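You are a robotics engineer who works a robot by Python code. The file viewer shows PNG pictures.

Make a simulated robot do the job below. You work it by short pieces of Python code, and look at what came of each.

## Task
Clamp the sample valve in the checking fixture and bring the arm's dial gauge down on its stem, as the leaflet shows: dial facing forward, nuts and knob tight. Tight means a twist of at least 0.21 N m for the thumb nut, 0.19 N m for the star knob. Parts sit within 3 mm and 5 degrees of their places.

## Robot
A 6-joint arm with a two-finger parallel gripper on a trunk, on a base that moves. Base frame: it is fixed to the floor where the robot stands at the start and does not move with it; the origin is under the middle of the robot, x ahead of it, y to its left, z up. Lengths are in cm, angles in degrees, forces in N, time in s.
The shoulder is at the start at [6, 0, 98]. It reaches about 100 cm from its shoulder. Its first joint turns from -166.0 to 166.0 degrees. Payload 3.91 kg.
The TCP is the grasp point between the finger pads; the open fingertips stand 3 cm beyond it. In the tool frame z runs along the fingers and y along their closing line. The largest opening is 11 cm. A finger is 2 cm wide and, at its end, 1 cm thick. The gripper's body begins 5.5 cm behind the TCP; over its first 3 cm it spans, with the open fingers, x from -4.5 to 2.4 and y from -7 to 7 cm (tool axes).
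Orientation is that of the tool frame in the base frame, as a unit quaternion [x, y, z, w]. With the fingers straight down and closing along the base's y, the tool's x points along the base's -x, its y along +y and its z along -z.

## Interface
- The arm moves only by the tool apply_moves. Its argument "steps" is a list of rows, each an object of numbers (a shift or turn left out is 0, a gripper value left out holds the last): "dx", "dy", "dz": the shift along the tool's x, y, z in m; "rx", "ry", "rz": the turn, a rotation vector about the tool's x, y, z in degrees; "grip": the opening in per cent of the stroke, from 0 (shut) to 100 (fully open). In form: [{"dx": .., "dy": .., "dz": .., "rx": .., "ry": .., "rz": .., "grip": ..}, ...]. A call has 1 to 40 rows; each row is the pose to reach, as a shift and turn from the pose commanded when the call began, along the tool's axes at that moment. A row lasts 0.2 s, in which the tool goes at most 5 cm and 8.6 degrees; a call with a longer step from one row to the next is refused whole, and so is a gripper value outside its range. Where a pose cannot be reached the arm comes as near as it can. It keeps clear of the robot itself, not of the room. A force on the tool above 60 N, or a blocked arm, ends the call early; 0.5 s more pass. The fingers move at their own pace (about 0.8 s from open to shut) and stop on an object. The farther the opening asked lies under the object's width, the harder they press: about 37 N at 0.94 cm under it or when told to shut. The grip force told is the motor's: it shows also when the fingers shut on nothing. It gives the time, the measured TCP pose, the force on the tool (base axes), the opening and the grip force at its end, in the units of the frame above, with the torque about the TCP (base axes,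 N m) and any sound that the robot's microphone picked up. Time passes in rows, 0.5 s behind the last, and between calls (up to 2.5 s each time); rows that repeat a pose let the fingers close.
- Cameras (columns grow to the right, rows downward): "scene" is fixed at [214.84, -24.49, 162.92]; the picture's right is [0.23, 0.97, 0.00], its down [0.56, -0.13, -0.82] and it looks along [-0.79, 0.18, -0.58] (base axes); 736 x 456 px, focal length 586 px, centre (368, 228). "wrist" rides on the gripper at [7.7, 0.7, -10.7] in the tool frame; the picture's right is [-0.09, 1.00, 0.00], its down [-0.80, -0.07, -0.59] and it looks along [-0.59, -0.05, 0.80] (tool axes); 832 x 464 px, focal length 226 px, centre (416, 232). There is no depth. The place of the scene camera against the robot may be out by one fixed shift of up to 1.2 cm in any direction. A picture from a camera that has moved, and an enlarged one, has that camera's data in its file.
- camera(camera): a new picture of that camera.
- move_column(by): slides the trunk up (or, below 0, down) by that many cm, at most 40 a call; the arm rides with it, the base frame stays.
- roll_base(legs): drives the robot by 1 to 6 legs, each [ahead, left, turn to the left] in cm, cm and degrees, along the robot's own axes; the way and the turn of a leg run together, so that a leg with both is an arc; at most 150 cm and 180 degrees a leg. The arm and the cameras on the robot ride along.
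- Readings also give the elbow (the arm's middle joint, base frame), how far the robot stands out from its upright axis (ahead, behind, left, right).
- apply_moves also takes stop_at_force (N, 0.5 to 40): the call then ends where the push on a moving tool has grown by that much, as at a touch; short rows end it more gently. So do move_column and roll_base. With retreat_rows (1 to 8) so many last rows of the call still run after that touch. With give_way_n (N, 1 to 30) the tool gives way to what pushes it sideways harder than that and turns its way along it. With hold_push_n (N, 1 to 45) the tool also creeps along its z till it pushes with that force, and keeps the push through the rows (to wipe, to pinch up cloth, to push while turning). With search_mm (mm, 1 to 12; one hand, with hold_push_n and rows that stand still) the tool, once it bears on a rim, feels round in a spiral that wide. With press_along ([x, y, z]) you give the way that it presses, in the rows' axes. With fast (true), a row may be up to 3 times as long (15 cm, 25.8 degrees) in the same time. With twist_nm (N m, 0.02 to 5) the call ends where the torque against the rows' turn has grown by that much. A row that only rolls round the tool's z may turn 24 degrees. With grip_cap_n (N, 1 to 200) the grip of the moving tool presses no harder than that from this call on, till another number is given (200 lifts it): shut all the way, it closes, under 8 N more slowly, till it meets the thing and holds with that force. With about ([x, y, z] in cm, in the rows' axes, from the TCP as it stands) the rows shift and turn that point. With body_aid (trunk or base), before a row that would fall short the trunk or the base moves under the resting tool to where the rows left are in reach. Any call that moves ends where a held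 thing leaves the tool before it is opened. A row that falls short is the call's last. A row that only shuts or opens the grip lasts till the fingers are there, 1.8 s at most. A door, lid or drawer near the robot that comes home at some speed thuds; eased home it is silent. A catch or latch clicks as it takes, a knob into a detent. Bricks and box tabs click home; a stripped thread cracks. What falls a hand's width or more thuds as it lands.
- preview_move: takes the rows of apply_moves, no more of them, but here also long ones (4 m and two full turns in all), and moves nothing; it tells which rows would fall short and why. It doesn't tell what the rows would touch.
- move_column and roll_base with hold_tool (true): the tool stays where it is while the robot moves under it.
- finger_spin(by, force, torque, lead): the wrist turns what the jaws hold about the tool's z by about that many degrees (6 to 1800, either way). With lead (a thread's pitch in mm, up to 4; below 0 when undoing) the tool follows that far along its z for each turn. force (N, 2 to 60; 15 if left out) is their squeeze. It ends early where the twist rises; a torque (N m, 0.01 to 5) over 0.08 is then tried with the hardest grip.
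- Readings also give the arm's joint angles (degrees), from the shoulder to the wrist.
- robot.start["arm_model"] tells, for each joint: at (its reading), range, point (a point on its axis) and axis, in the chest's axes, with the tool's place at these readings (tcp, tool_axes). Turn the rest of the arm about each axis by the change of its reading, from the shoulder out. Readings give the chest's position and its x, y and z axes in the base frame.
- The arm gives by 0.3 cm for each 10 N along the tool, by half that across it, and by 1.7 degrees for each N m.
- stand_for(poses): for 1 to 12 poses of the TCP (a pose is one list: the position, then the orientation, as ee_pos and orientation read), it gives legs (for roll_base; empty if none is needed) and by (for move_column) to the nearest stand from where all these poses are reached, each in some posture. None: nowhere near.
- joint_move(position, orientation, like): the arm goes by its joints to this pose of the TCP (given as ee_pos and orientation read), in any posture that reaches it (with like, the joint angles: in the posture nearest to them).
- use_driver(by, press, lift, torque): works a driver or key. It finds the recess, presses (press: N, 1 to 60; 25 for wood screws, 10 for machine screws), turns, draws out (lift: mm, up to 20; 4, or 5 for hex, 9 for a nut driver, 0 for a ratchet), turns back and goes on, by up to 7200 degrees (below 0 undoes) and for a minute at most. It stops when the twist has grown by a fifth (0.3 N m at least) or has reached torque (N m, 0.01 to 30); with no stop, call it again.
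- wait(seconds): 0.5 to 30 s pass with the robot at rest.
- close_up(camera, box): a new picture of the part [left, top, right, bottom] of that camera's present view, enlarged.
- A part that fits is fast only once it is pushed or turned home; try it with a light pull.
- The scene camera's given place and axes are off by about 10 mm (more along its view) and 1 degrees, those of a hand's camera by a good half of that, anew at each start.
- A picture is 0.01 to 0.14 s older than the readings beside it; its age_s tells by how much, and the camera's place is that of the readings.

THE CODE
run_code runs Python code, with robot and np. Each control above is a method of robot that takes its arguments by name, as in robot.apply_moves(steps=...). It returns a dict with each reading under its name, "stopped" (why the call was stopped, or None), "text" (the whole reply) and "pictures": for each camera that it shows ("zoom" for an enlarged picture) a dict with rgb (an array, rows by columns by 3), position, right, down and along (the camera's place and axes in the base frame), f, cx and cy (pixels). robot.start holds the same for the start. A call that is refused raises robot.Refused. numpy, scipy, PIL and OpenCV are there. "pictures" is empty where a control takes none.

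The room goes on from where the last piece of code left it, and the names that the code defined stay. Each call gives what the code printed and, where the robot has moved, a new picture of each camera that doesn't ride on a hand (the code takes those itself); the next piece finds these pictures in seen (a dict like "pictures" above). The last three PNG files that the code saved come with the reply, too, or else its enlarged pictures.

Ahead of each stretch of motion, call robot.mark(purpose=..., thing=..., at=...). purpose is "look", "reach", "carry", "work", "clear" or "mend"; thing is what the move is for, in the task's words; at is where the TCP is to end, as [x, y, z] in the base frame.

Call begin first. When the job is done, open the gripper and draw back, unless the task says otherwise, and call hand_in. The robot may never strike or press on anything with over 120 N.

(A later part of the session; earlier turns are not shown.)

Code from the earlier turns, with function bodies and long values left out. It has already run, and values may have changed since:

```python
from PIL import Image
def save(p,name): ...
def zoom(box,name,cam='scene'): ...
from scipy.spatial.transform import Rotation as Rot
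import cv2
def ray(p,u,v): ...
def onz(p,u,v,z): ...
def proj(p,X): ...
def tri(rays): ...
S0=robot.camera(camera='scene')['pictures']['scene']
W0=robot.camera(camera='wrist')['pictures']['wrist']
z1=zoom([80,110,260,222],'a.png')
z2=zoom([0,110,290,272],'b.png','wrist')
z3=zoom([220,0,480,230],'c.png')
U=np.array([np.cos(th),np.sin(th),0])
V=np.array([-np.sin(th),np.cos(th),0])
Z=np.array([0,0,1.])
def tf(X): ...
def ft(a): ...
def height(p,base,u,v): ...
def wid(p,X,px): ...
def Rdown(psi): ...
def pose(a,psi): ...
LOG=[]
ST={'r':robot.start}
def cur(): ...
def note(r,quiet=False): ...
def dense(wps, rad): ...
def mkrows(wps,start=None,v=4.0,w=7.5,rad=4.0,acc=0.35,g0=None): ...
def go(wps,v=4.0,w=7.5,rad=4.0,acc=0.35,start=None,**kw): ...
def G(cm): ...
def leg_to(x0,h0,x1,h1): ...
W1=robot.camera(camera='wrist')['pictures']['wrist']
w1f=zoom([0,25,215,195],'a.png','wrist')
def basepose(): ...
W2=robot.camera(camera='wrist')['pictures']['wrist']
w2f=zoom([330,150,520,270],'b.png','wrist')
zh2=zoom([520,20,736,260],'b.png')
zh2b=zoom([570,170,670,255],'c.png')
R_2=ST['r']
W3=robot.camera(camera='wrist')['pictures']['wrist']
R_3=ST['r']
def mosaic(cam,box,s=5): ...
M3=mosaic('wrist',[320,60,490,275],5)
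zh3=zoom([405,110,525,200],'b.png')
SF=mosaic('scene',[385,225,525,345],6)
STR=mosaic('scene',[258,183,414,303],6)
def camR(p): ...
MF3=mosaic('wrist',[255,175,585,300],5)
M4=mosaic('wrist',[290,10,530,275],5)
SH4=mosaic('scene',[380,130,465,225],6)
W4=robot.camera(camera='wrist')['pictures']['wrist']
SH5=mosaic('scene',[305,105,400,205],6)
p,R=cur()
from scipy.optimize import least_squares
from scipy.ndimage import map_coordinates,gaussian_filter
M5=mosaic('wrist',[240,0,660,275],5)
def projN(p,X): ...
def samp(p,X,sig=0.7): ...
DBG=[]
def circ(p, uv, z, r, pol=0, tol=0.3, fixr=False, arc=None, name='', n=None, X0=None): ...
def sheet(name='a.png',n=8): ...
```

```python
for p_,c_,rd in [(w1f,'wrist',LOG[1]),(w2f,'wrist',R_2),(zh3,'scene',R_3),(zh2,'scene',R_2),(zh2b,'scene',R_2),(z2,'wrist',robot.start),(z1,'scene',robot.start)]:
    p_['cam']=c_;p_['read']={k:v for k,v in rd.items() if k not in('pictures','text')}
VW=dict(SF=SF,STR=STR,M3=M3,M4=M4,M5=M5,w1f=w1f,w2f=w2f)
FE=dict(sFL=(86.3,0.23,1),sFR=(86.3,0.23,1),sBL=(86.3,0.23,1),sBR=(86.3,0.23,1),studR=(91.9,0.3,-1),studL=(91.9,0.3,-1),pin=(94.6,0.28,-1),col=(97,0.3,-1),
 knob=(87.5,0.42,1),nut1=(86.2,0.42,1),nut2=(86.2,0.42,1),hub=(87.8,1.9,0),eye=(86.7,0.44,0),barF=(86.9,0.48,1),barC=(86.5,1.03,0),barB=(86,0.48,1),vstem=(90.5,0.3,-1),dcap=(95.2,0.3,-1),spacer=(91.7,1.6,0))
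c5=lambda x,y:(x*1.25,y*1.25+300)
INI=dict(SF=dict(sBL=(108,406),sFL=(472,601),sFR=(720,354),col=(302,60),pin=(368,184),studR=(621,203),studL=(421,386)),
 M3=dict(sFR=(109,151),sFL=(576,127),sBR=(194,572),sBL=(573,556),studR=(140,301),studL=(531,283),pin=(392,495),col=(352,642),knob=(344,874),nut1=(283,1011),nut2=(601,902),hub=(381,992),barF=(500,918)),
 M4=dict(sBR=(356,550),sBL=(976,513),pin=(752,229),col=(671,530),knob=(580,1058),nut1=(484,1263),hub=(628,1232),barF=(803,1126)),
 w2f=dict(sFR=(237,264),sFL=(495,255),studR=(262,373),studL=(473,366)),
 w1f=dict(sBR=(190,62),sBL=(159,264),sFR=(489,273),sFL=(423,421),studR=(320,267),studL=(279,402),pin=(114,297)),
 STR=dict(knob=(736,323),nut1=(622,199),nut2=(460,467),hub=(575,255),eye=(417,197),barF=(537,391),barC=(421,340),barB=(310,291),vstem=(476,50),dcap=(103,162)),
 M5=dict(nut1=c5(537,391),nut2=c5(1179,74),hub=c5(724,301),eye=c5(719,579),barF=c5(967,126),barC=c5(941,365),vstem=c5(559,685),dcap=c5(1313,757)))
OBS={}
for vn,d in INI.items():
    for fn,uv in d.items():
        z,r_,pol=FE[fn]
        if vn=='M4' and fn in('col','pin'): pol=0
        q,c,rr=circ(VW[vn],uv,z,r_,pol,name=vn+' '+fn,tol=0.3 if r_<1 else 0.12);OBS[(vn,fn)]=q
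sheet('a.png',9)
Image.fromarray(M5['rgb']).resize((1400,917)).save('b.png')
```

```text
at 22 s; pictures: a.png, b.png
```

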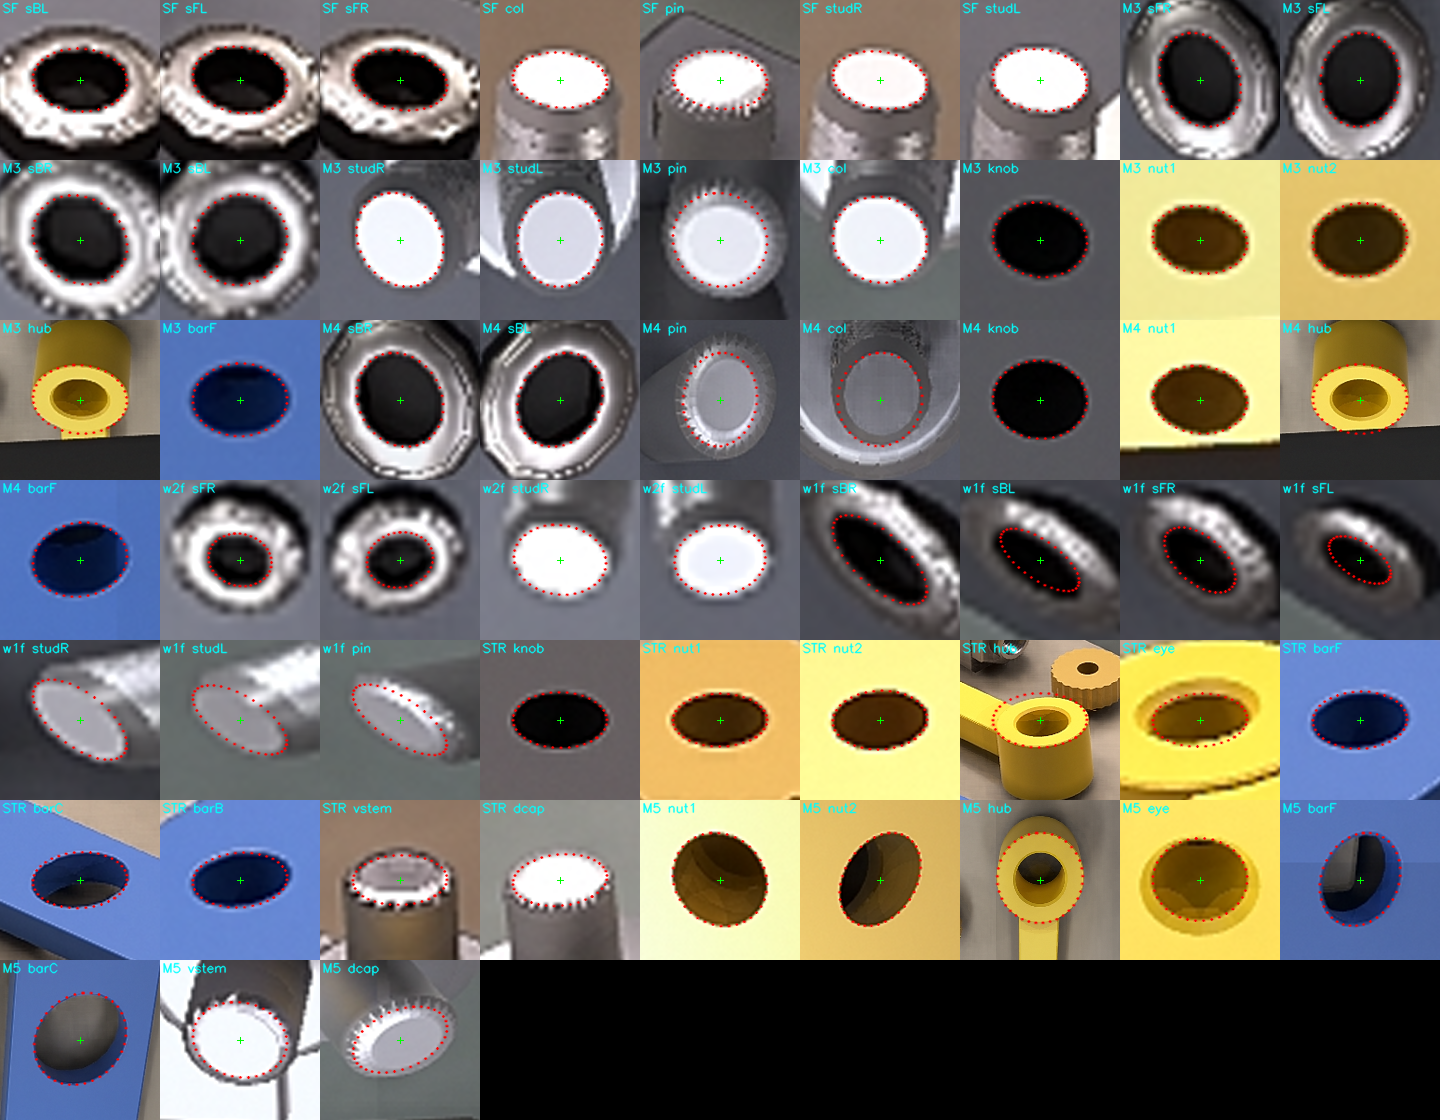

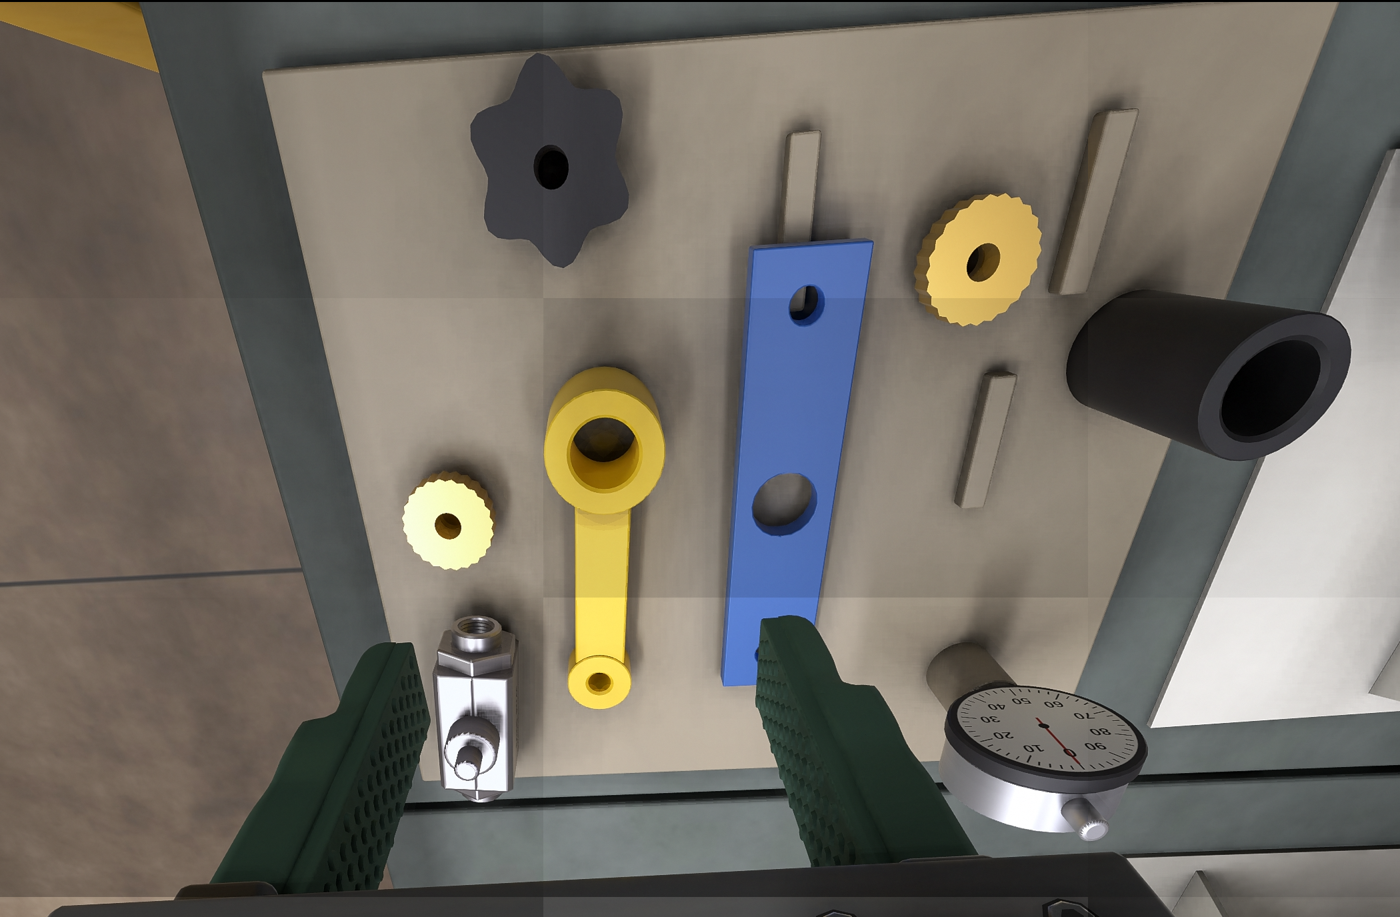

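```python
OBS[('M5','knob')]=circ(M5,(551*1.5,167*1.5),87.5,0.42,1,name='knob')[0]
OBS[('M5','spacer')]=circ(M5,(1274*1.5,386*1.5),91.7,1.6,0,tol=0.08,name='sp')[0]
OBS[('STR','spacer')]=circ(STR,(280,397),91.7,1.6,0,tol=0.08,name='sp')[0]
sheet('a.png',4)
VW.update(MF3=MF3,SH4=SH4,SH5=SH5,zh3=zh3,zh2b=zh2b,z1=z1,z2=z2)
OBS[('z1','sp1')]=(447,88);OBS[('z2','sp1')]=(353,304)
LOW={'hub':3,'eye':3,'vstem':2,'dcap':2,'pin':2,'sp1':6,'barC':1.5,'spacer':2}
# tool-frame marks
TOB={('MF3','k0'):(65,571),('MF3','k1'):(381,557),('MF3','k2'):(1185,518),('MF3','k3'):(1533,502),
 ('SH4','k3'):(215,260),('SH4','k2'):(257,232),('SH4','k1'):(355,165),('SH4','k0'):(394,139),
 ('SH5','k3'):(200,305),('SH5','k2'):(242,282),('SH5','k1'):(341,226),('SH5','k0'):(380,204),
 ('zh3','k3'):(355,146),('zh3','k2'):(393,119),('zh3','k1'):(481,59),('zh3','k0'):(516,36)}
FOB=[('MF3',1,-1,(401,99)),('MF3',-1,-1,(438,213)),('MF3',1,1,(1217,43)),('MF3',-1,1,(1199,167)),
 ('M4',1,-1,(332,917)),('M4',-1,-1,(362,1032)),('M4',1,1,(930,876)),('M4',-1,1,(919,1000)),
 ('M5',1,-1,c5(495,532)),('M5',-1,-1,c5(516,625)),('M5',1,1,c5(914,503)),('M5',-1,1,c5(907,602)),
 ('SH4',-1,-1,(281,377)),('SH4',1,-1,(331,397)),('SH5',-1,-1,(296,429)),('SH5',1,-1,(338,442)),('zh3',-1,-1,(409,264)),('zh3',1,-1,(463,283)),('zh2b',-1,-1,(371,193)),('zh2b',1,-1,(444,218))]
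def rdpose(p): return np.array(p['read']['ee_pos'],float),Rot.from_quat(p['read']['orientation']).as_matrix()
def key(p): return tuple(p['read']['ee_pos'])
ws=[z2,w1f,w2f,M3,M4,M5]
HE_t=np.mean([rdpose(p)[1].T@(p['position']-rdpose(p)[0]) for p in ws],0)
HE_R=Rot.from_matrix([rdpose(p)[1].T@camR(p) for p in ws]).mean().as_matrix()
print(HE_t)
def rv(a): return Rot.from_rotvec(np.radians(a)).as_matrix()
def BA(s_read=(0.1,0.1),s_cam=(0.1,0.1),verbose=True):
    names=sorted({f for v,f in OBS if sum(1 for vv,ff in OBS if ff==f)>=2})
    used={v for v,f in OBS}|{v for v,f in TOB}|{x[0] for x in FOB}
    hand={v for v,f in TOB}|{x[0] for x in FOB}
    stops=sorted({key(VW[v]) for v in used if VW[v]['cam']=='wrist' or v in hand})
    rp={};cpz={}
    for v in used:
        p=VW[v]
        if key(p) in stops:
            rp[key(p)]=rdpose(p)
            if p['cam']=='wrist':
                Rt=camR(p)@HE_R.T;cpz[key(p)]=(p['position']-Rt@HE_t,Rt)
    X0=np.array([tri([ray(VW[v],*OBS[(v,f)]) for v,ff in OBS if ff==f])[0] for f in names])
    K0=np.array([[2.4,-5.4,-6.4],[2.4,-3,-6.4],[2.4,3,-6.4],[2.4,5.4,-6.4]])
    ns=len(stops);SR=camR(S0);SP=np.array(S0['position'])
    def unpack(a):
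        he=(HE_t+a[0:3],rv(a[3:6])@HE_R);sc=(SP+a[6:9],rv(a[9:12])@SR);fg=a[12:15];K=K0+a[15:27].reshape(4,3);fs=a[27:29]
        T={s:(rp[s][0]+a[29+6*i:32+6*i],rv(a[32+6*i:35+6*i])@rp[s][1]) for i,s in enumerate(stops)}
        X=X0+a[29+6*ns:].reshape(-1,3);return he,sc,fg,K,fs,T,X
    def res(a,det=False):
        he,sc,fg,K,fs,T,X=unpack(a);out=[];dd=[]
        cams={}
        for v in used:
            p=VW[v]
            if p['cam']=='wrist': t,R=T[key(p)];cams[v]=(t+R@he[0],R@he[1],p['f']*(1+fs[0]))
            else: cams[v]=(sc[0],sc[1],p['f']*(1+fs[1]))
        def pr(v,Y):
            o,R,f=cams[v];d=R.T@(Y-o);return np.array([VW[v]['cx']+f*d[0]/d[2],VW[v]['cy']+f*d[1]/d[2]])
        for (v,f),q in OBS.items():
            if f in names: e=pr(v,X[names.index(f)])-q;out+=list(e/(0.6*LOW.get(f,1)));dd.append((v,f,e))
        for (v,f),q in TOB.items():
            t,R=T[key(VW[v])];e=pr(v,t+R@K[int(f[1])])-q;out+=list(e/(3 if VW[v]['cam']=='wrist' else 1.2));dd.append((v,f,e))
        for v,sx,sy,q in FOB:
            t,R=T[key(VW[v])];w=VW[v]['read']['grip_width']
            e=pr(v,t+R@np.array([sx*(1+fg[0]),sy*(w/2+fg[1]),3+fg[2]]))-q;out+=list(e/2.0);dd.append((v,(sx,sy),e))
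        out+=list(a[0:3]/0.5)+list(a[3:6]/0.5)+list(a[6:9]/1.2)+list(a[9:12]/1.0)+list(fg/np.array([0.15,0.08,0.1]))+list(fs/FS)
        out+=[(K[0,1]+K[3,1])/0.03,(K[1,1]+K[2,1])/0.03]+list((K[1:,0]-K[0,0])/0.01)+list((K[1:,2]-K[0,2])/0.01)
        for s in stops:
            t,R=T[s]
            for src,sg in((rp,s_read),(cpz,s_cam)):
                if s in src: out+=list((t-src[s][0])/sg[0])+list(np.degrees(Rot.from_matrix(R@src[s][1].T).as_rotvec())/sg[1])
        return dd if det else np.array(out)
    sol=least_squares(res,np.zeros(29+6*ns+X0.size),loss='soft_l1',f_scale=2.0)
    he,sc,fg,K,fs,T,X=unpack(sol.x)
    sd=np.sqrt(np.diag(np.linalg.inv(sol.jac.T@sol.jac)))
    print('cost',sol.cost,'he',sol.x[:6],'+-',sd[:6],'\n scene',sol.x[6:12],'fg',fg,'fs',fs)
    if verbose:
        for s in stops:
            t,R=T[s];print(s,'vs read',t-rp[s][0],np.degrees(Rot.from_matrix(R@rp[s][1].T).as_rotvec()),'vs cam',*((t-cpz[s][0],np.degrees(Rot.from_matrix(R@cpz[s][1].T).as_rotvec())) if s in cpz else ()))
    return dict(he=he,sc=sc,fg=fg,K=K,fs=fs,T=T,X=dict(zip(names,X)),det=res(sol.x,True))
FS=1e-4
B1=BA((0.02,0.05),(1,1));B2=BA((1,1),(0.02,0.03));B3=BA((0.1,0.1),(0.1,0.1))
for n in B3['X']: print(n,tf(B1['X'][n]),tf(B2['X'][n]),tf(B3['X'][n]))
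print([(v,f,e.round(1)) for v,f,e in B3['det'] if np.abs(e).max()>2])
```

```text
[  7.696   0.685 -10.626]
cost 35.12868314484031 he [ 0.103 -0.07  -0.517  0.194 -0.067 -0.763] +- [0.027 0.013 0.105 0.041 0.051 0.041] 
 scene [ 0.42   0.804 -1.421 -1.044  0.447 -0.417] fg [-0.038  0.089  0.011] fs [-0. -0.]
(73.59, 8.53, 116.44) vs read [ 0.     0.    -0.001] [ 0.004 -0.     0.001] vs cam [0.119 0.021 0.134] [ 0.031 -0.065  0.016]
(110.68, -4.59, 101.12) vs read [ 0.025  0.019 -0.035] [ 0.024 -0.013  0.03 ] vs cam [-0.03  -0.029  0.109] [0.05  0.029 0.004]
(127.89, 5.81, 105.03) vs read [-0.1   -0.072  0.032] [-0.008  0.011  0.001] vs cam [-0.055  0.069 -0.083] [-0.02   0.123  0.004]
(139.89, 8.47, 117.02) vs read [0.016 0.014 0.018] [-0.019  0.01  -0.048] vs cam [-0.038  0.059 -0.049] [-0.071 -0.084 -0.018]
(141.1, 60.19, 117.05) vs read [ 0.     0.003 -0.006] [0.027 0.008 0.016] vs cam [ 0.069  0.119 -0.067] [-0.057  0.047  0.001]
(157.77, 24.33, 117.02) vs read [ 0.001  0.001 -0.009] [ 0.008  0.007 -0.014] vs cam [ 0.118  0.092 -0.043] [ 0.021 -0.105 -0.02 ]
cost 29.306696535447706 he [ 0.006 -0.074 -0.448  0.235  0.113 -0.813] +- [0.026 0.012 0.104 0.033 0.045 0.037] 
 scene [ 0.1    0.79  -1.464 -0.904  0.318 -0.355] fg [-0.045  0.058  0.009] fs [ 0. -0.]
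(73.59, 8.53, 116.44) vs read [-0.118 -0.02  -0.136] [-0.023  0.065 -0.014] vs cam [ 0.001  0.001 -0.001] [ 0.003 -0.     0.001]
(110.68, -4.59, 101.12) vs read [ 0.076  0.023 -0.119] [-0.029 -0.065  0.029] vs cam [ 0.021 -0.025  0.025] [-0.003 -0.023  0.003]
(127.89, 5.81, 105.03) vs read [-0.083 -0.109  0.096] [ 0.031 -0.056 -0.01 ] vs cam [-0.039  0.033 -0.018] [ 0.019  0.056 -0.007]
(139.89, 8.47, 117.02) vs read [ 0.039 -0.055  0.078] [ 0.039  0.092 -0.044] vs cam [-0.015 -0.01   0.01 ] [-0.013 -0.002 -0.014]
(141.1, 60.19, 117.05) vs read [-0.06  -0.12   0.059] [ 0.087 -0.056  0.038] vs cam [ 0.008 -0.004 -0.002] [ 0.003 -0.017  0.023]
(157.77, 24.33, 117.02) vs read [-0.101 -0.083  0.024] [0.002 0.087 0.006] vs cam [ 0.016  0.008 -0.011] [ 0.014 -0.026 -0.   ]
cost 20.393444572795428 he [ 0.061 -0.071 -0.5    0.215  0.032 -0.798] +- [0.032 0.018 0.107 0.056 0.073 0.066] 
 scene [ 0.31   0.709 -1.424 -0.945  0.393 -0.414] fg [-0.04   0.079  0.009] fs [-0.  0.]
(73.59, 8.53, 116.44) vs read [-0.054 -0.002 -0.081] [-0.001  0.032 -0.003] vs cam [0.065 0.019 0.053] [ 0.025 -0.033  0.012]
(110.68, -4.59, 101.12) vs read [ 0.06   0.018 -0.061] [-0.001 -0.051  0.034] vs cam [ 0.005 -0.029  0.083] [ 0.026 -0.01   0.008]
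(127.89, 5.81, 105.03) vs read [-0.097 -0.094  0.07 ] [ 0.018 -0.025  0.003] vs cam [-0.053  0.048 -0.045] [0.006 0.088 0.006]
(139.89, 8.47, 117.02) vs read [ 0.031 -0.023  0.068] [ 0.01   0.048 -0.058] vs cam [-0.023  0.022  0.   ] [-0.042 -0.046 -0.028]
(141.1, 60.19, 117.05) vs read [-0.025 -0.058  0.006] [ 0.051 -0.03   0.035] vs cam [ 0.043  0.059 -0.055] [-0.033  0.01   0.021]
(157.77, 24.33, 117.02) vs read [-0.036 -0.03   0.005] [ 0.002  0.056 -0.007] vs cam [ 0.08  0.06 -0.03] [ 0.014 -0.056 -0.013]
barC [-45.347 -19.326  87.125] [-45.285 -19.334  87.049] [-45.296 -19.342  87.115]
barF [-39.745 -19.42   87.487] [-39.706 -19.428  87.43 ] [-39.705 -19.433  87.488]
col [-20.556 -15.975  97.496] [-20.588 -16.001  97.497] [-20.57  -15.987  97.506]
dcap [-52.415 -26.871  95.85 ] [-52.366 -26.864  95.706] [-52.375 -26.884  95.802]
eye [-51.43  -12.863  87.29 ] [-51.344 -12.902  87.207] [-51.363 -12.895  87.283]
hub [-43.022 -13.547  88.608] [-42.972 -13.578  88.558] [-42.978 -13.571  88.613]
knob [-36.23  -12.635  88.08 ] [-36.211 -12.661  88.039] [-36.201 -12.655  88.091]
nut1 [-45.15   -8.257  87.367] [-45.085  -8.313  87.328] [-45.097  -8.295  87.38 ]
nut2 [-39.098 -24.133  87.398] [-39.058 -24.123  87.333] [-39.057 -24.14   87.393]
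pin [-17.072 -17.354  95.156] [-17.094 -17.375  95.171] [-17.077 -17.364  95.168]
sBL [-22.514 -23.161  87.179] [-22.489 -23.165  87.218] [-22.495 -23.166  87.203]
sBR [-22.174  -8.742  87.181] [-22.158  -8.78   87.268] [-22.161  -8.758  87.23 ]
sFL [ -8.901 -23.464  87.161] [ -8.907 -23.44   87.219] [ -8.89  -23.459  87.194]
sFR [-8.578 -9.059 87.159] [-8.601 -9.069 87.233] [-8.574 -9.061 87.206]
sp1 [-91.699 -18.336  98.732] [-91.814 -18.32   98.477] [-91.745 -18.315  98.61 ]
spacer [-41.81  -29.489  92.31 ] [-41.774 -29.463  92.216] [-41.773 -29.494  92.286]
studL [-12.166 -21.782  92.659] [-12.176 -21.778  92.697] [-12.161 -21.785  92.682]
studR [-11.912 -10.573  92.656] [-11.936 -10.594  92.705] [-11.911 -10.581  92.69 ]
vstem [-52.381  -8.148  91.182] [-52.294  -8.213  91.097] [-52.311  -8.195  91.178]
[('STR', 'hub', array([2.1, 1.2])), ('SH5', (-1, -1), array([ 0. , -3.2])), ('zh3', (-1, -1), array([0.9, 2.1]))]
at 22 s; pictures: a.png
```

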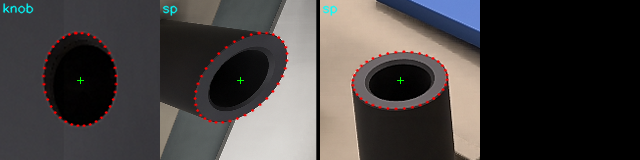

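```python
BB=BA((0.06,0.06),(0.06,0.06),verbose=False)
X=BB['X']
C0=(X['studL']+X['studR'])/2*np.array([1,1,0])
d=(X['sFR']-X['sFL'])+(X['sBR']-X['sBL']);e=(X['sFR']-X['sBR'])+(X['sFL']-X['sBL'])
th=(np.arctan2(d[1],d[0])-np.pi/2+np.arctan2(e[1],e[0]))/2;print(np.degrees(th),C0)
U=np.array([np.cos(th),np.sin(th),0]);V=np.array([-np.sin(th),np.cos(th),0])
for n in X: print(n,tf(X[n]))
def toolpose(p):
    if key(p) in BB['T']: return BB['T'][key(p)]
    t1,R1_=rdpose(p)
    if p['cam']!='wrist': return t1,R1_
    pos=p.get('pos0',p['position']);Rc=p.get('R0');Rc=camR(p) if Rc is None else Rc
    R2=Rc@HE_R.T;t2=pos-R2@HE_t
    return (t1+t2)/2,Rot.from_matrix([R1_,R2]).mean().as_matrix()
def setcam(p,o,R):
    q=dict(p);q.update(position=o,right=R[:,0],down=R[:,1],along=R[:,2]);return q
def cal(p,T=None):
    if p['cam']=='wrist':
        t,R=toolpose(p) if T is None else T
        q=setcam(p,t+R@BB['he'][0],R@BB['he'][1]);q['T']=(t,R);return q
    return setcam(p,*BB['sc'])
cSF,cSTR,cM3,cM4,cM5=[cal(p) for p in (SF,STR,M3,M4,M5)]
def ortho(p,z,u0,u1,v0,v1,k=40,grid=1.0):
    # top view: picture right = +v, picture down = +u (as the operator sees it)
    vv,uu=np.meshgrid(np.arange(v0,v1,1/k)+0.5/k,np.arange(u0,u1,1/k)+0.5/k)
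    P=C0+uu[...,None]*U+vv[...,None]*V+z*Z
    q=projN(p,P.reshape(-1,3)).reshape(uu.shape+(2,))-0.5
    im=cv2.remap(p['rgb'],q[...,0].astype(np.float32),q[...,1].astype(np.float32),cv2.INTER_CUBIC).copy()
    if grid:
        for u in np.arange(np.ceil(u0),u1,grid):
            cv2.putText(im,'%g'%u,(2,int((u-u0)*k)+4),0,0.4,(0,255,255),1,cv2.LINE_AA)
            for v in np.arange(np.ceil(v0),v1,grid): cv2.circle(im,(int(round((v-v0)*k-0.5)),int(round((u-u0)*k-0.5))),1,(255,0,0),-1)
        for v in np.arange(np.ceil(v0),v1,grid): cv2.putText(im,'%g'%v,(int((v-v0)*k)-6,11),0,0.4,(0,255,255),1,cv2.LINE_AA)
    return im
def crop(p,box,k=2):
    l,t,r_,b=box;q=dict(p);q={a:b_ for a,b_ in q.items() if not a.startswith('_g')}
    q.update(rgb=cv2.resize(p['rgb'][t:b,l:r_],None,fx=k,fy=k,interpolation=cv2.INTER_CUBIC),f=p['f']*k,cx=(p['cx']-l)*k,cy=(p['cy']-t)*k);return q
def T2(*a):
    X_,e=tri([ray(a[i],*a[i+1]) for i in range(0,len(a),2)]);return tf(X_),round(max(e),3)
print('plate FL',T2(cSF,(481,650),cM3,(617,84)),'BL',T2(cSF,(57,422),cM3,(605,578),cM4,(1020,560)),'FR',T2(cSF,(768,357),cM3,(66,112)))
print('tray FR',T2(cSTR,(915,307),cM5,(263*1.5,73*1.5),cM3,(183,806)))
S0['cam']='scene';W3['cam']='wrist';W3['read']=M3['read'];cS0=cal(S0);cW3=cal(W3)
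print('rail',T2(cS0,(476,146),cW3,(261,238)),T2(cS0,(494,134),cW3,(201,241)),T2(cS0,(475,161),cW3,(271,254)))
v1=crop(cSTR,(390,30,590,220),4);v2=crop(cM5,(610,900,820,1220),3)
save(v1,'a.png');save(v2,'b.png')
v3=crop(cM3,(120,150,570,360),3);save(v3,'c.png')
```

```text
cost 30.939216724131608 he [ 0.058 -0.073 -0.492  0.21   0.027 -0.796] +- [0.029 0.015 0.105 0.045 0.059 0.051] 
 scene [ 0.287  0.751 -1.421 -0.962  0.383 -0.401] fg [-0.041  0.076  0.009] fs [ 0. -0.]
35.93373785831203 [138.935  12.79    0.   ]
barC [-33.184  -3.893  87.104]
barF [-27.592  -3.862  87.477]
col [-8.533  0.006 97.5  ]
dcap [-40.092 -11.587  95.794]
eye [-39.394   2.419  87.268]
hub [-30.993   1.926  88.602]
knob [-24.238   2.991  88.08 ]
nut1 [-33.228   7.154  87.367]
nut2 [-26.841  -8.552  87.383]
pin [-5.012 -1.293 95.165]
sBL [-10.3    -7.214  87.2  ]
sBR [-10.286   7.196  87.224]
sFL [ 3.306 -7.203 87.191]
sFR [ 3.302  7.195 87.199]
sp1 [-79.645  -3.901  98.607]
spacer [-29.437 -13.961  92.279]
studL [-0.    -5.602 92.679]
studR [ 0.     5.602 92.684]
vstem [-40.447   7.098  91.161]
plate FL (array([ 4.38 , -8.424, 86.825]), 0.032) BL (array([-11.368,  -8.453,  86.758]), 0.021) FR (array([ 4.39 ,  8.345, 86.919]), 0.022)
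tray FR (array([-21.833,  10.317,  85.768]), 0.08)
rail (array([ -7.264,  10.796, 111.493]), 0.716) (array([ -6.067,  14.691, 112.961]), 0.587) (array([-10.327,  13.529, 107.606]), 1.115)
at 22 s; pictures: a.png, b.png, c.png
```

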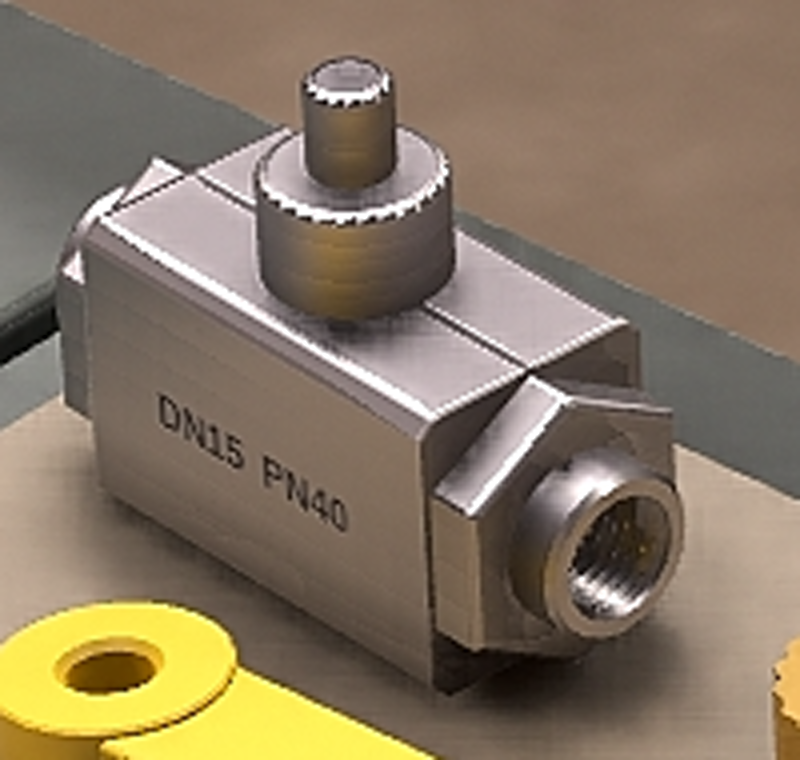

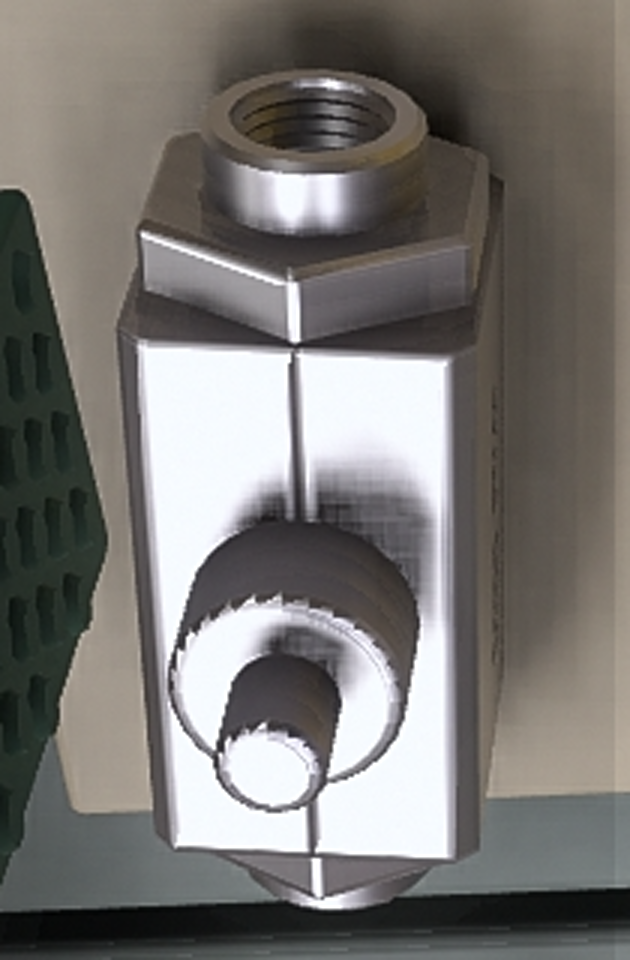

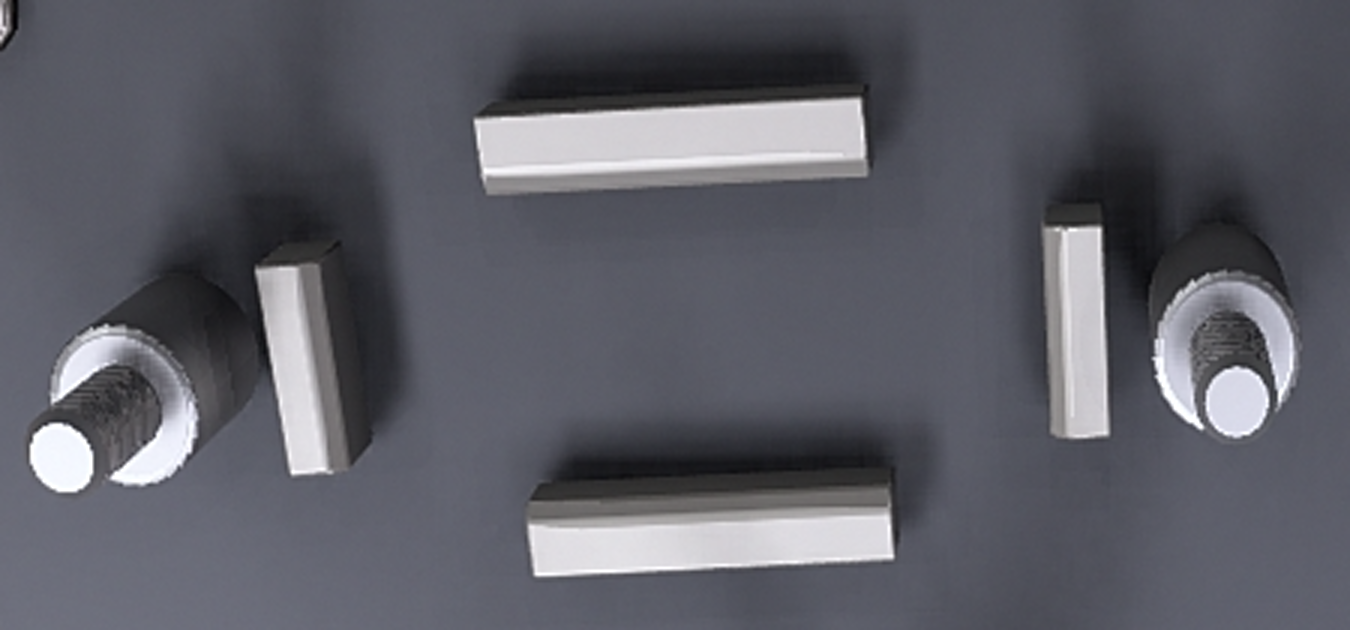

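```python
def line_vz(*rs):
    A=[];b=[]
    for o,d in rs:
        o=tf(o)[1:];d=np.array([d@V,d[2]]);n=np.array([d[1],-d[0]])/np.linalg.norm(d);A.append(n);b.append(n@o)
    return np.linalg.lstsq(np.array(A),np.array(b),rcond=None)[0]
z3['cam']='scene';cz3=cal(z3);cz2=cal(z2)
print('rail top near',line_vz(ray(cz3,300,181),ray(cz2,145,0)),line_vz(ray(cz3,615,290),ray(cz2,800,375)))
print('valve ridge front',T2(v1,(528,368),v2,(294,347)),'rear',T2(v1,(190,174),v2,(313,855)))
print('valve top FL',T2(v1,(432,416),v2,(447,362)),'BL',T2(v1,(105,216),v2,(456,858)),'FR',T2(v1,(626,323),v2,(139,343)))
print('port',T2(v1,(617,557),v2,(316,116)),'bottom',tf(onz(v1,438,694,85.78)),tf(onz(v1,97,485,85.78)))
print('hex',T2(v1,(566,402),v2,(292,278)),T2(v1,(468,508),v2,(467,246)))
for z in (87.8,):
    print('front blk',[tf(onz(v3,*q,z)) for q in [(476,118),(865,97)]],[tf(onz(v3,*q,z-0.2)) for q in [(486,193),(868,176)]])
    print('rear blk',[tf(onz(v3,*q,z)) for q in [(535,576),(895,558)]],[tf(onz(v3,*q,z-0.2)) for q in [(530,503),(890,484)]])
z=88.4
print('endR',[tf(onz(v3,*q,z)) for q in [(257,267),(290,474)]],[tf(onz(v3,*q,z-0.2)) for q in [(320,262),(350,467)]])
print('endL',[tf(onz(v3,*q,z)) for q in [(1102,225),(1109,435)]],[tf(onz(v3,*q,z-0.2)) for q in [(1043,224),(1051,435)]])
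print(T2(cSF,(605,401),v3,(476,118)),T2(cSF,(535,470),v3,(865,97)),T2(cSF,(470,478),v3,(1102,225)))
a=ortho(cM5,88.8,-45.5,-35.5,-0.5,11,k=70);Image.fromarray(a).save('a.png')
```

```text
rail top near [ 18.163 107.566] [ 17.925 107.362]
valve ridge front (array([-37.965,   6.817,  89.07 ]), 0.013) rear (array([-42.962,   7.387,  89.002]), 0.0)
valve top FL (array([-38.158,   5.66 ,  89.039]), 0.003) BL (array([-42.905,   6.129,  89.171]), 0.017) FR (array([-37.858,   8.036,  89.029]), 0.022)
port (array([-36.775,   6.674,  87.489]), 0.01) bottom [-38.303   5.692  85.78 ] [-43.395   6.263  85.78 ]
hex (array([-37.448,   6.778,  88.917]), 0.013) (array([-37.55 ,   5.485,  88.329]), 0.017)
front blk [array([ 2.149,  2.018, 87.8  ]), array([ 2.163, -1.999, 87.8  ])] [array([ 1.451,  2.046, 87.6  ]), array([ 1.434, -1.961, 87.6  ])]
rear blk [array([-2.236,  2.018, 87.8  ]), array([-2.223, -1.975, 87.8  ])] [array([-1.533,  2.002, 87.6  ]), array([-1.512, -1.965, 87.6  ])]
endR [array([ 0.975,  4.392, 88.4  ]), array([-0.989,  4.407, 88.4  ])] [array([ 0.967,  3.772, 88.2  ]), array([-0.984,  3.793, 88.2  ])]
endL [array([ 0.982, -4.384, 88.4  ]), array([-0.986, -4.381, 88.4  ])] [array([ 0.992, -3.773, 88.2  ]), array([-0.995, -3.76 , 88.2  ])]
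(array([ 2.16 ,  1.952, 88.142]), 0.025) (array([ 2.151, -2.031, 88.056]), 0.041) (array([ 1.111, -4.352, 88.811]), 0.083)
at 22 s; pictures: a.png
```

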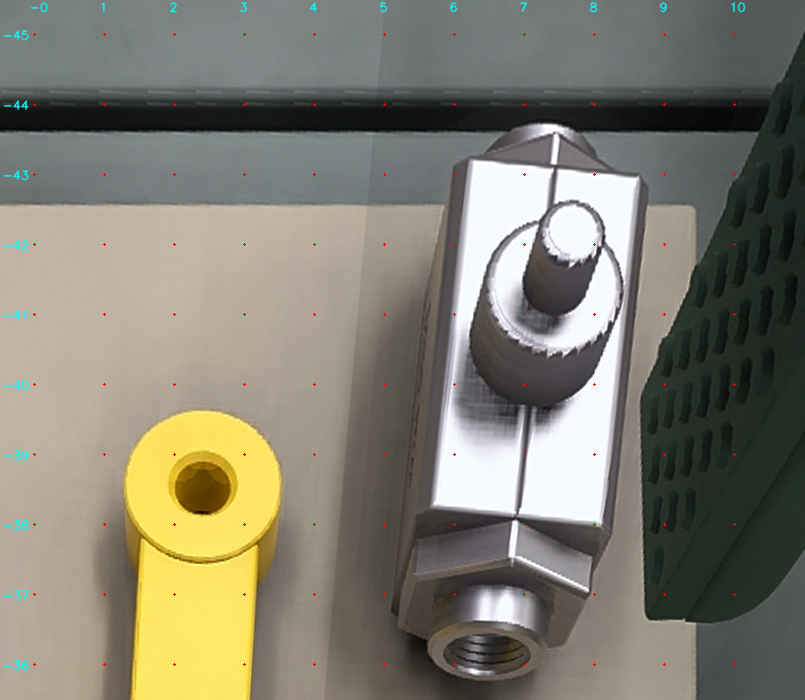

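```python
def est():
    w=robot.camera(camera='wrist')['pictures']['wrist'];w['cam']='wrist';w['read']=ST['r']
    return toolpose(w)
def mixR(Ra,Rb,k): return Ra@Rot.from_rotvec(k*Rot.from_matrix(Ra.T@Rb).as_rotvec()).as_matrix()
ST['cmd']=est()
def desc(T):
    p,R=T;x=R[:,0];return '%s psi %.2f lean %s'%(tf(p),np.degrees(np.arctan2(x@V,x@U)),np.degrees([R[:,2]@U,R[:,2]@V]).round(2))
def after(r,tgt=None,k=0.25):
    note(r,quiet=True);e=est()
    if tgt is None or r.get('stopped'): ST['cmd']=e
    else: ST['cmd']=(tgt[0]+k*(e[0]-tgt[0]),mixR(tgt[1],e[1],k))
    print('t',r.get('time_s'),'stop:',r.get('stopped'),'|',desc(e),'| err',None if tgt is None else tf(e[0])-tf(tgt[0]),'| F',np.round([np.dot(r['contact_force'],a) for a in (U,V,Z)],1),'T',np.round([np.dot(r['wrist_torque'],a) for a in (U,V,Z)],2),'grip',r.get('grip_width'),r.get('finger_force'),'J',r.get('joint angles'))
    extra={k_:v for k_,v in r.items() if k_ not in robot.start and k_ not in('pictures','text')}
    if extra: print('  ',extra)
    return r
def go(wps,v=4.0,w=7.5,rad=4.0,acc=0.35,k=0.25,tail=(),**kw):
    rows=mkrows(wps,start=ST['cmd'],v=v,w=w,rad=rad,acc=acc)
    for g in tail: rows.append(dict(rows[-1],**({} if g is None else {'grip':g})))
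    return after(robot.apply_moves(steps=rows,**kw),(np.array(wps[-1][0],float),wps[-1][1]),k)
def grip(cm,**kw):
    return after(robot.apply_moves(steps=[{'grip':G(cm)}],**kw),ST['cmd'],0)
def smos(Xc,half=(45,45),s=6):
    q=proj(cS0,Xc);b=[int(max(0,q[0]-half[0])),int(max(0,q[1]-half[1])),int(min(736,q[0]+half[0])),int(min(456,q[1]+half[1]))]
    return cal(mosaic('scene',b,s))
def wmos(box=(330,110,510,275),s=5): return cal(mosaic('wrist',list(box),s))
print(desc(ST['cmd']))
robot.mark(purpose='reach',thing='sample valve',at=[float(x) for x in ft((-40.46,7.1,90.55))])
go([(ft((-40.46,7.1,98.5)),Rdown(-6.5),G(4.8)),(ft((-40.46,7.1,95)),Rdown(-6.5),G(4.8))],rad=3,v=3)
M6=wmos();save(M6,'a.png')
S6=smos(ft((-40.46,7.1,94)),(45,55));save(S6,'b.png')
Image.fromarray(ortho(M6,89.05,-45,-35.5,2.5,12,k=70)).save('c.png')
```

```text
[-33.014   2.486 101.053] psi 1.29 lean [-0.08  0.01]
t 23.9 stop: None | [-40.534   7.129  95.063] psi -6.31 lean [0.08 0.17] | err [-0.074  0.029  0.063] | F [-0.2  1.  -0.3] T [-0.01  0.01  0.01] grip 4.81 0.1 J [13.9, 62.4, 0.0, 30.2, -0.2, 87.4, -5.4]
   {"joints allow a turn about the tool's z of": [170.0, -160.0]}
at 24 s; pictures: scene, a.png, b.png, c.png
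```

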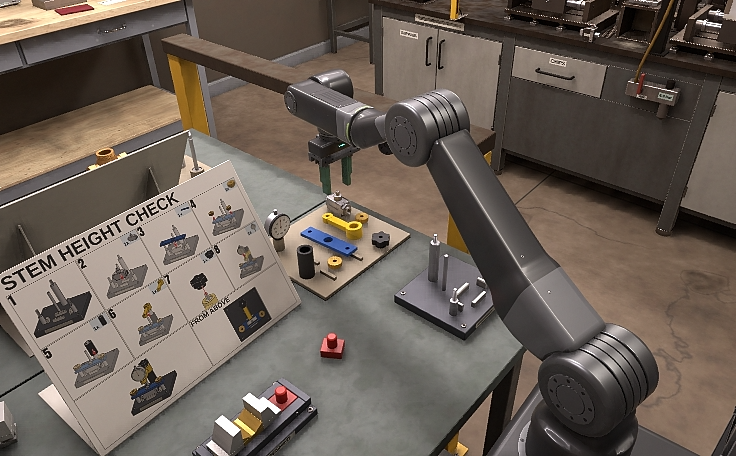

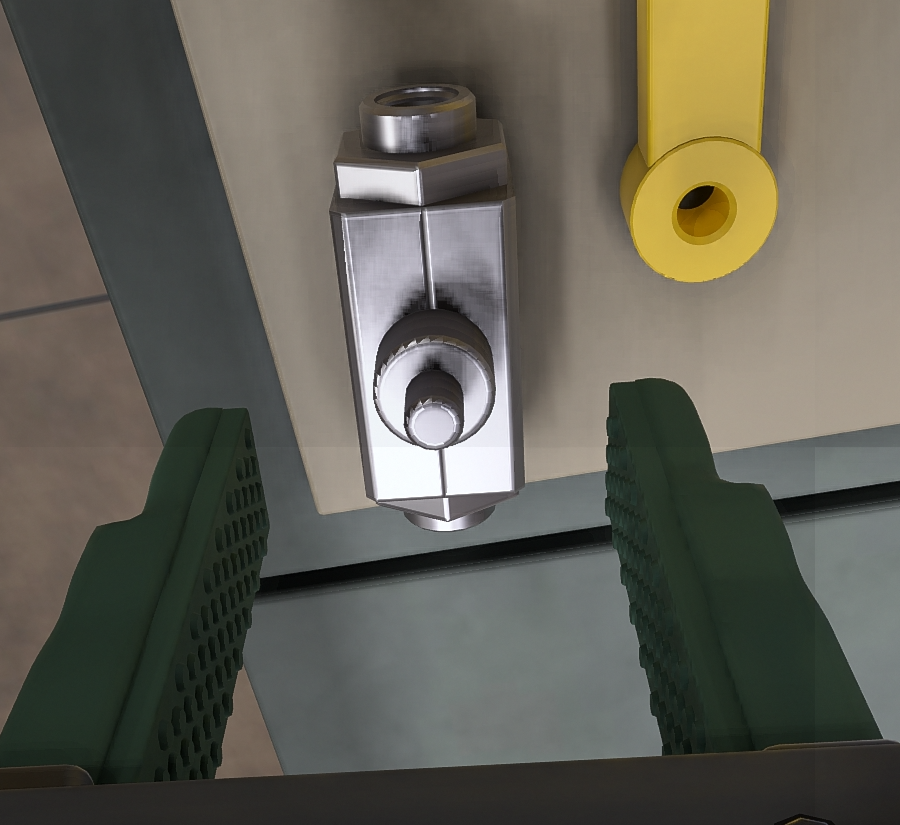

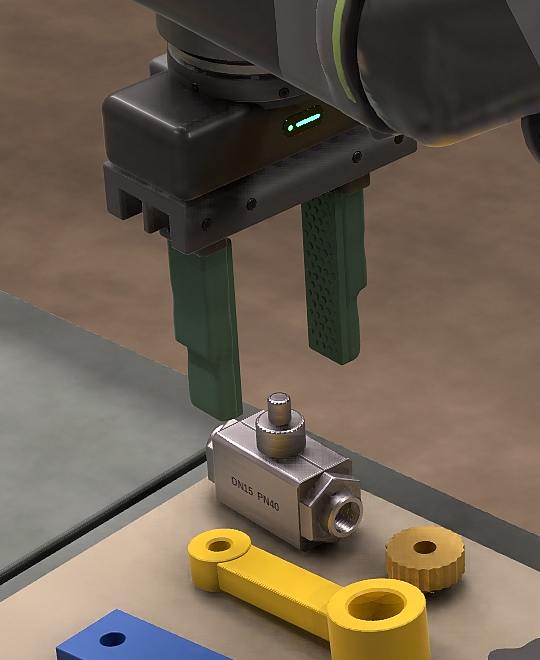

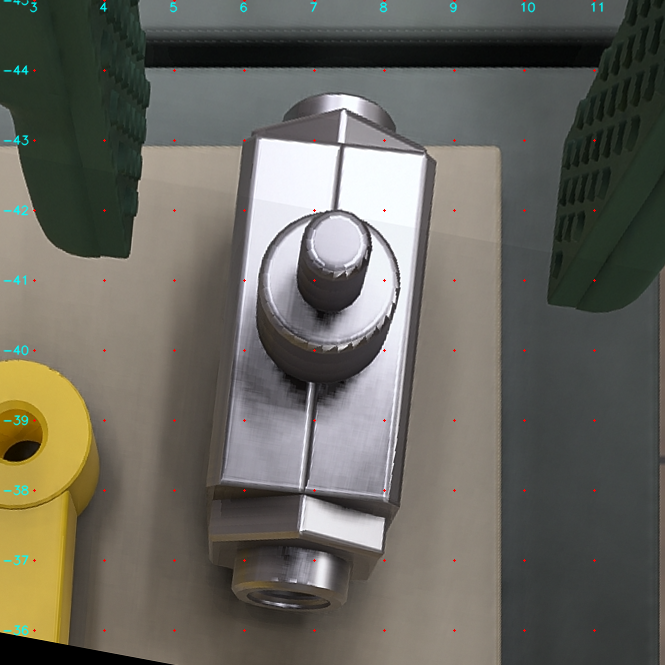

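```python
VW['M6']=dict(M6);
go([(ft((-40.44,7.1,90.55)),Rdown(-6.3),None)],v=2.0,tail=[G(1.5)])
M7=wmos();save(M7,'a.png')
S7=smos(ft((-40.46,7.1,92)),(45,55));save(S7,'b.png')
```

```text
t 25.8 stop: None | [-40.392   7.115  90.366] psi -6.36 lean [0.23 0.19] | err [ 0.048  0.015 -0.184] | F [-0.5 -0.9 -1.4] T [-0.01 -0.03  0.02] grip 2.75 37.2 J [13.9, 64.2, 0.0, 34.1, -0.2, 81.8, -5.4]
   {"joints allow a turn about the tool's z of": [170.0, -160.0]}
at 26 s; pictures: scene, a.png, b.png
```

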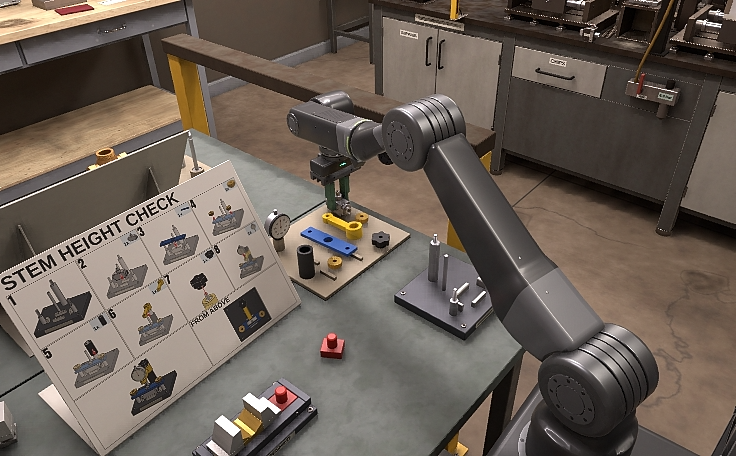

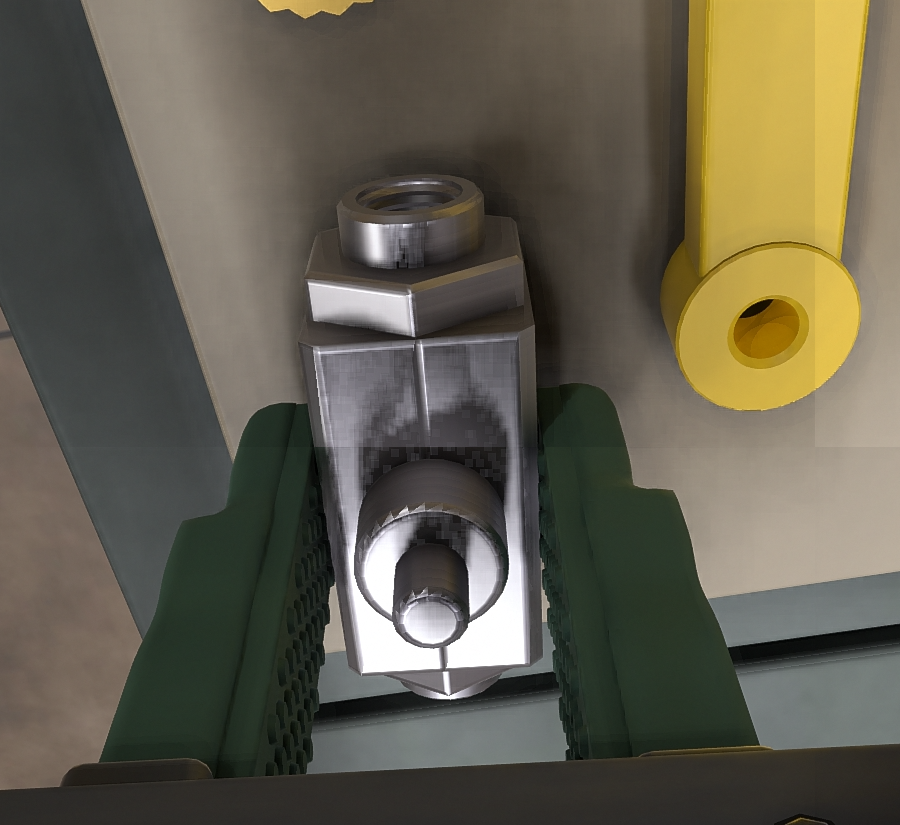

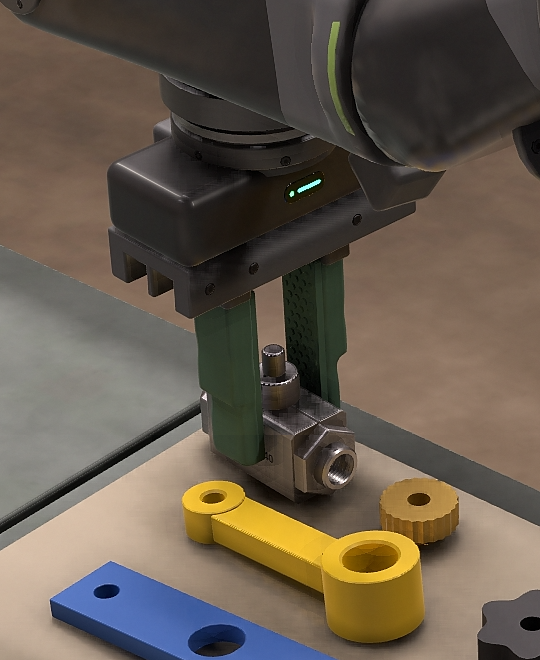

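```python
robot.mark(purpose='carry',thing='sample valve',at=[float(x) for x in ft((0,0,91.35))])
go([(ft((-40.4,7.1,97)),Rdown(-6.3),None),(ft((-29,1,104.5)),Rdown(20),None),(ft((0,0.05,104.5)),Rdown(90),None),(ft((0,0.05,94.3)),Rdown(90),None)],rad=[3,5,3.5],v=3.6)
M8=wmos((290,60,550,275));save(M8,'a.png')
S8=smos(ft((-2,0,93)),(62,62));save(S8,'b.png')
```

```text
t 30.4 stop: None | [ 0.155 -0.094 94.38 ] psi 89.79 lean [ 0.04 -0.19] | err [ 0.155 -0.144  0.08 ] | F [ 0.7  0.1 -3.4] T [0.01 0.02 0.01] grip 2.75 37.3 J [16.3, 13.7, 0.0, 114.3, 0.2, 52.1, -104.0]
   {"joints allow a turn about the tool's z of": [270.0, -60.0]}
at 30 s; pictures: scene, a.png, b.png
```

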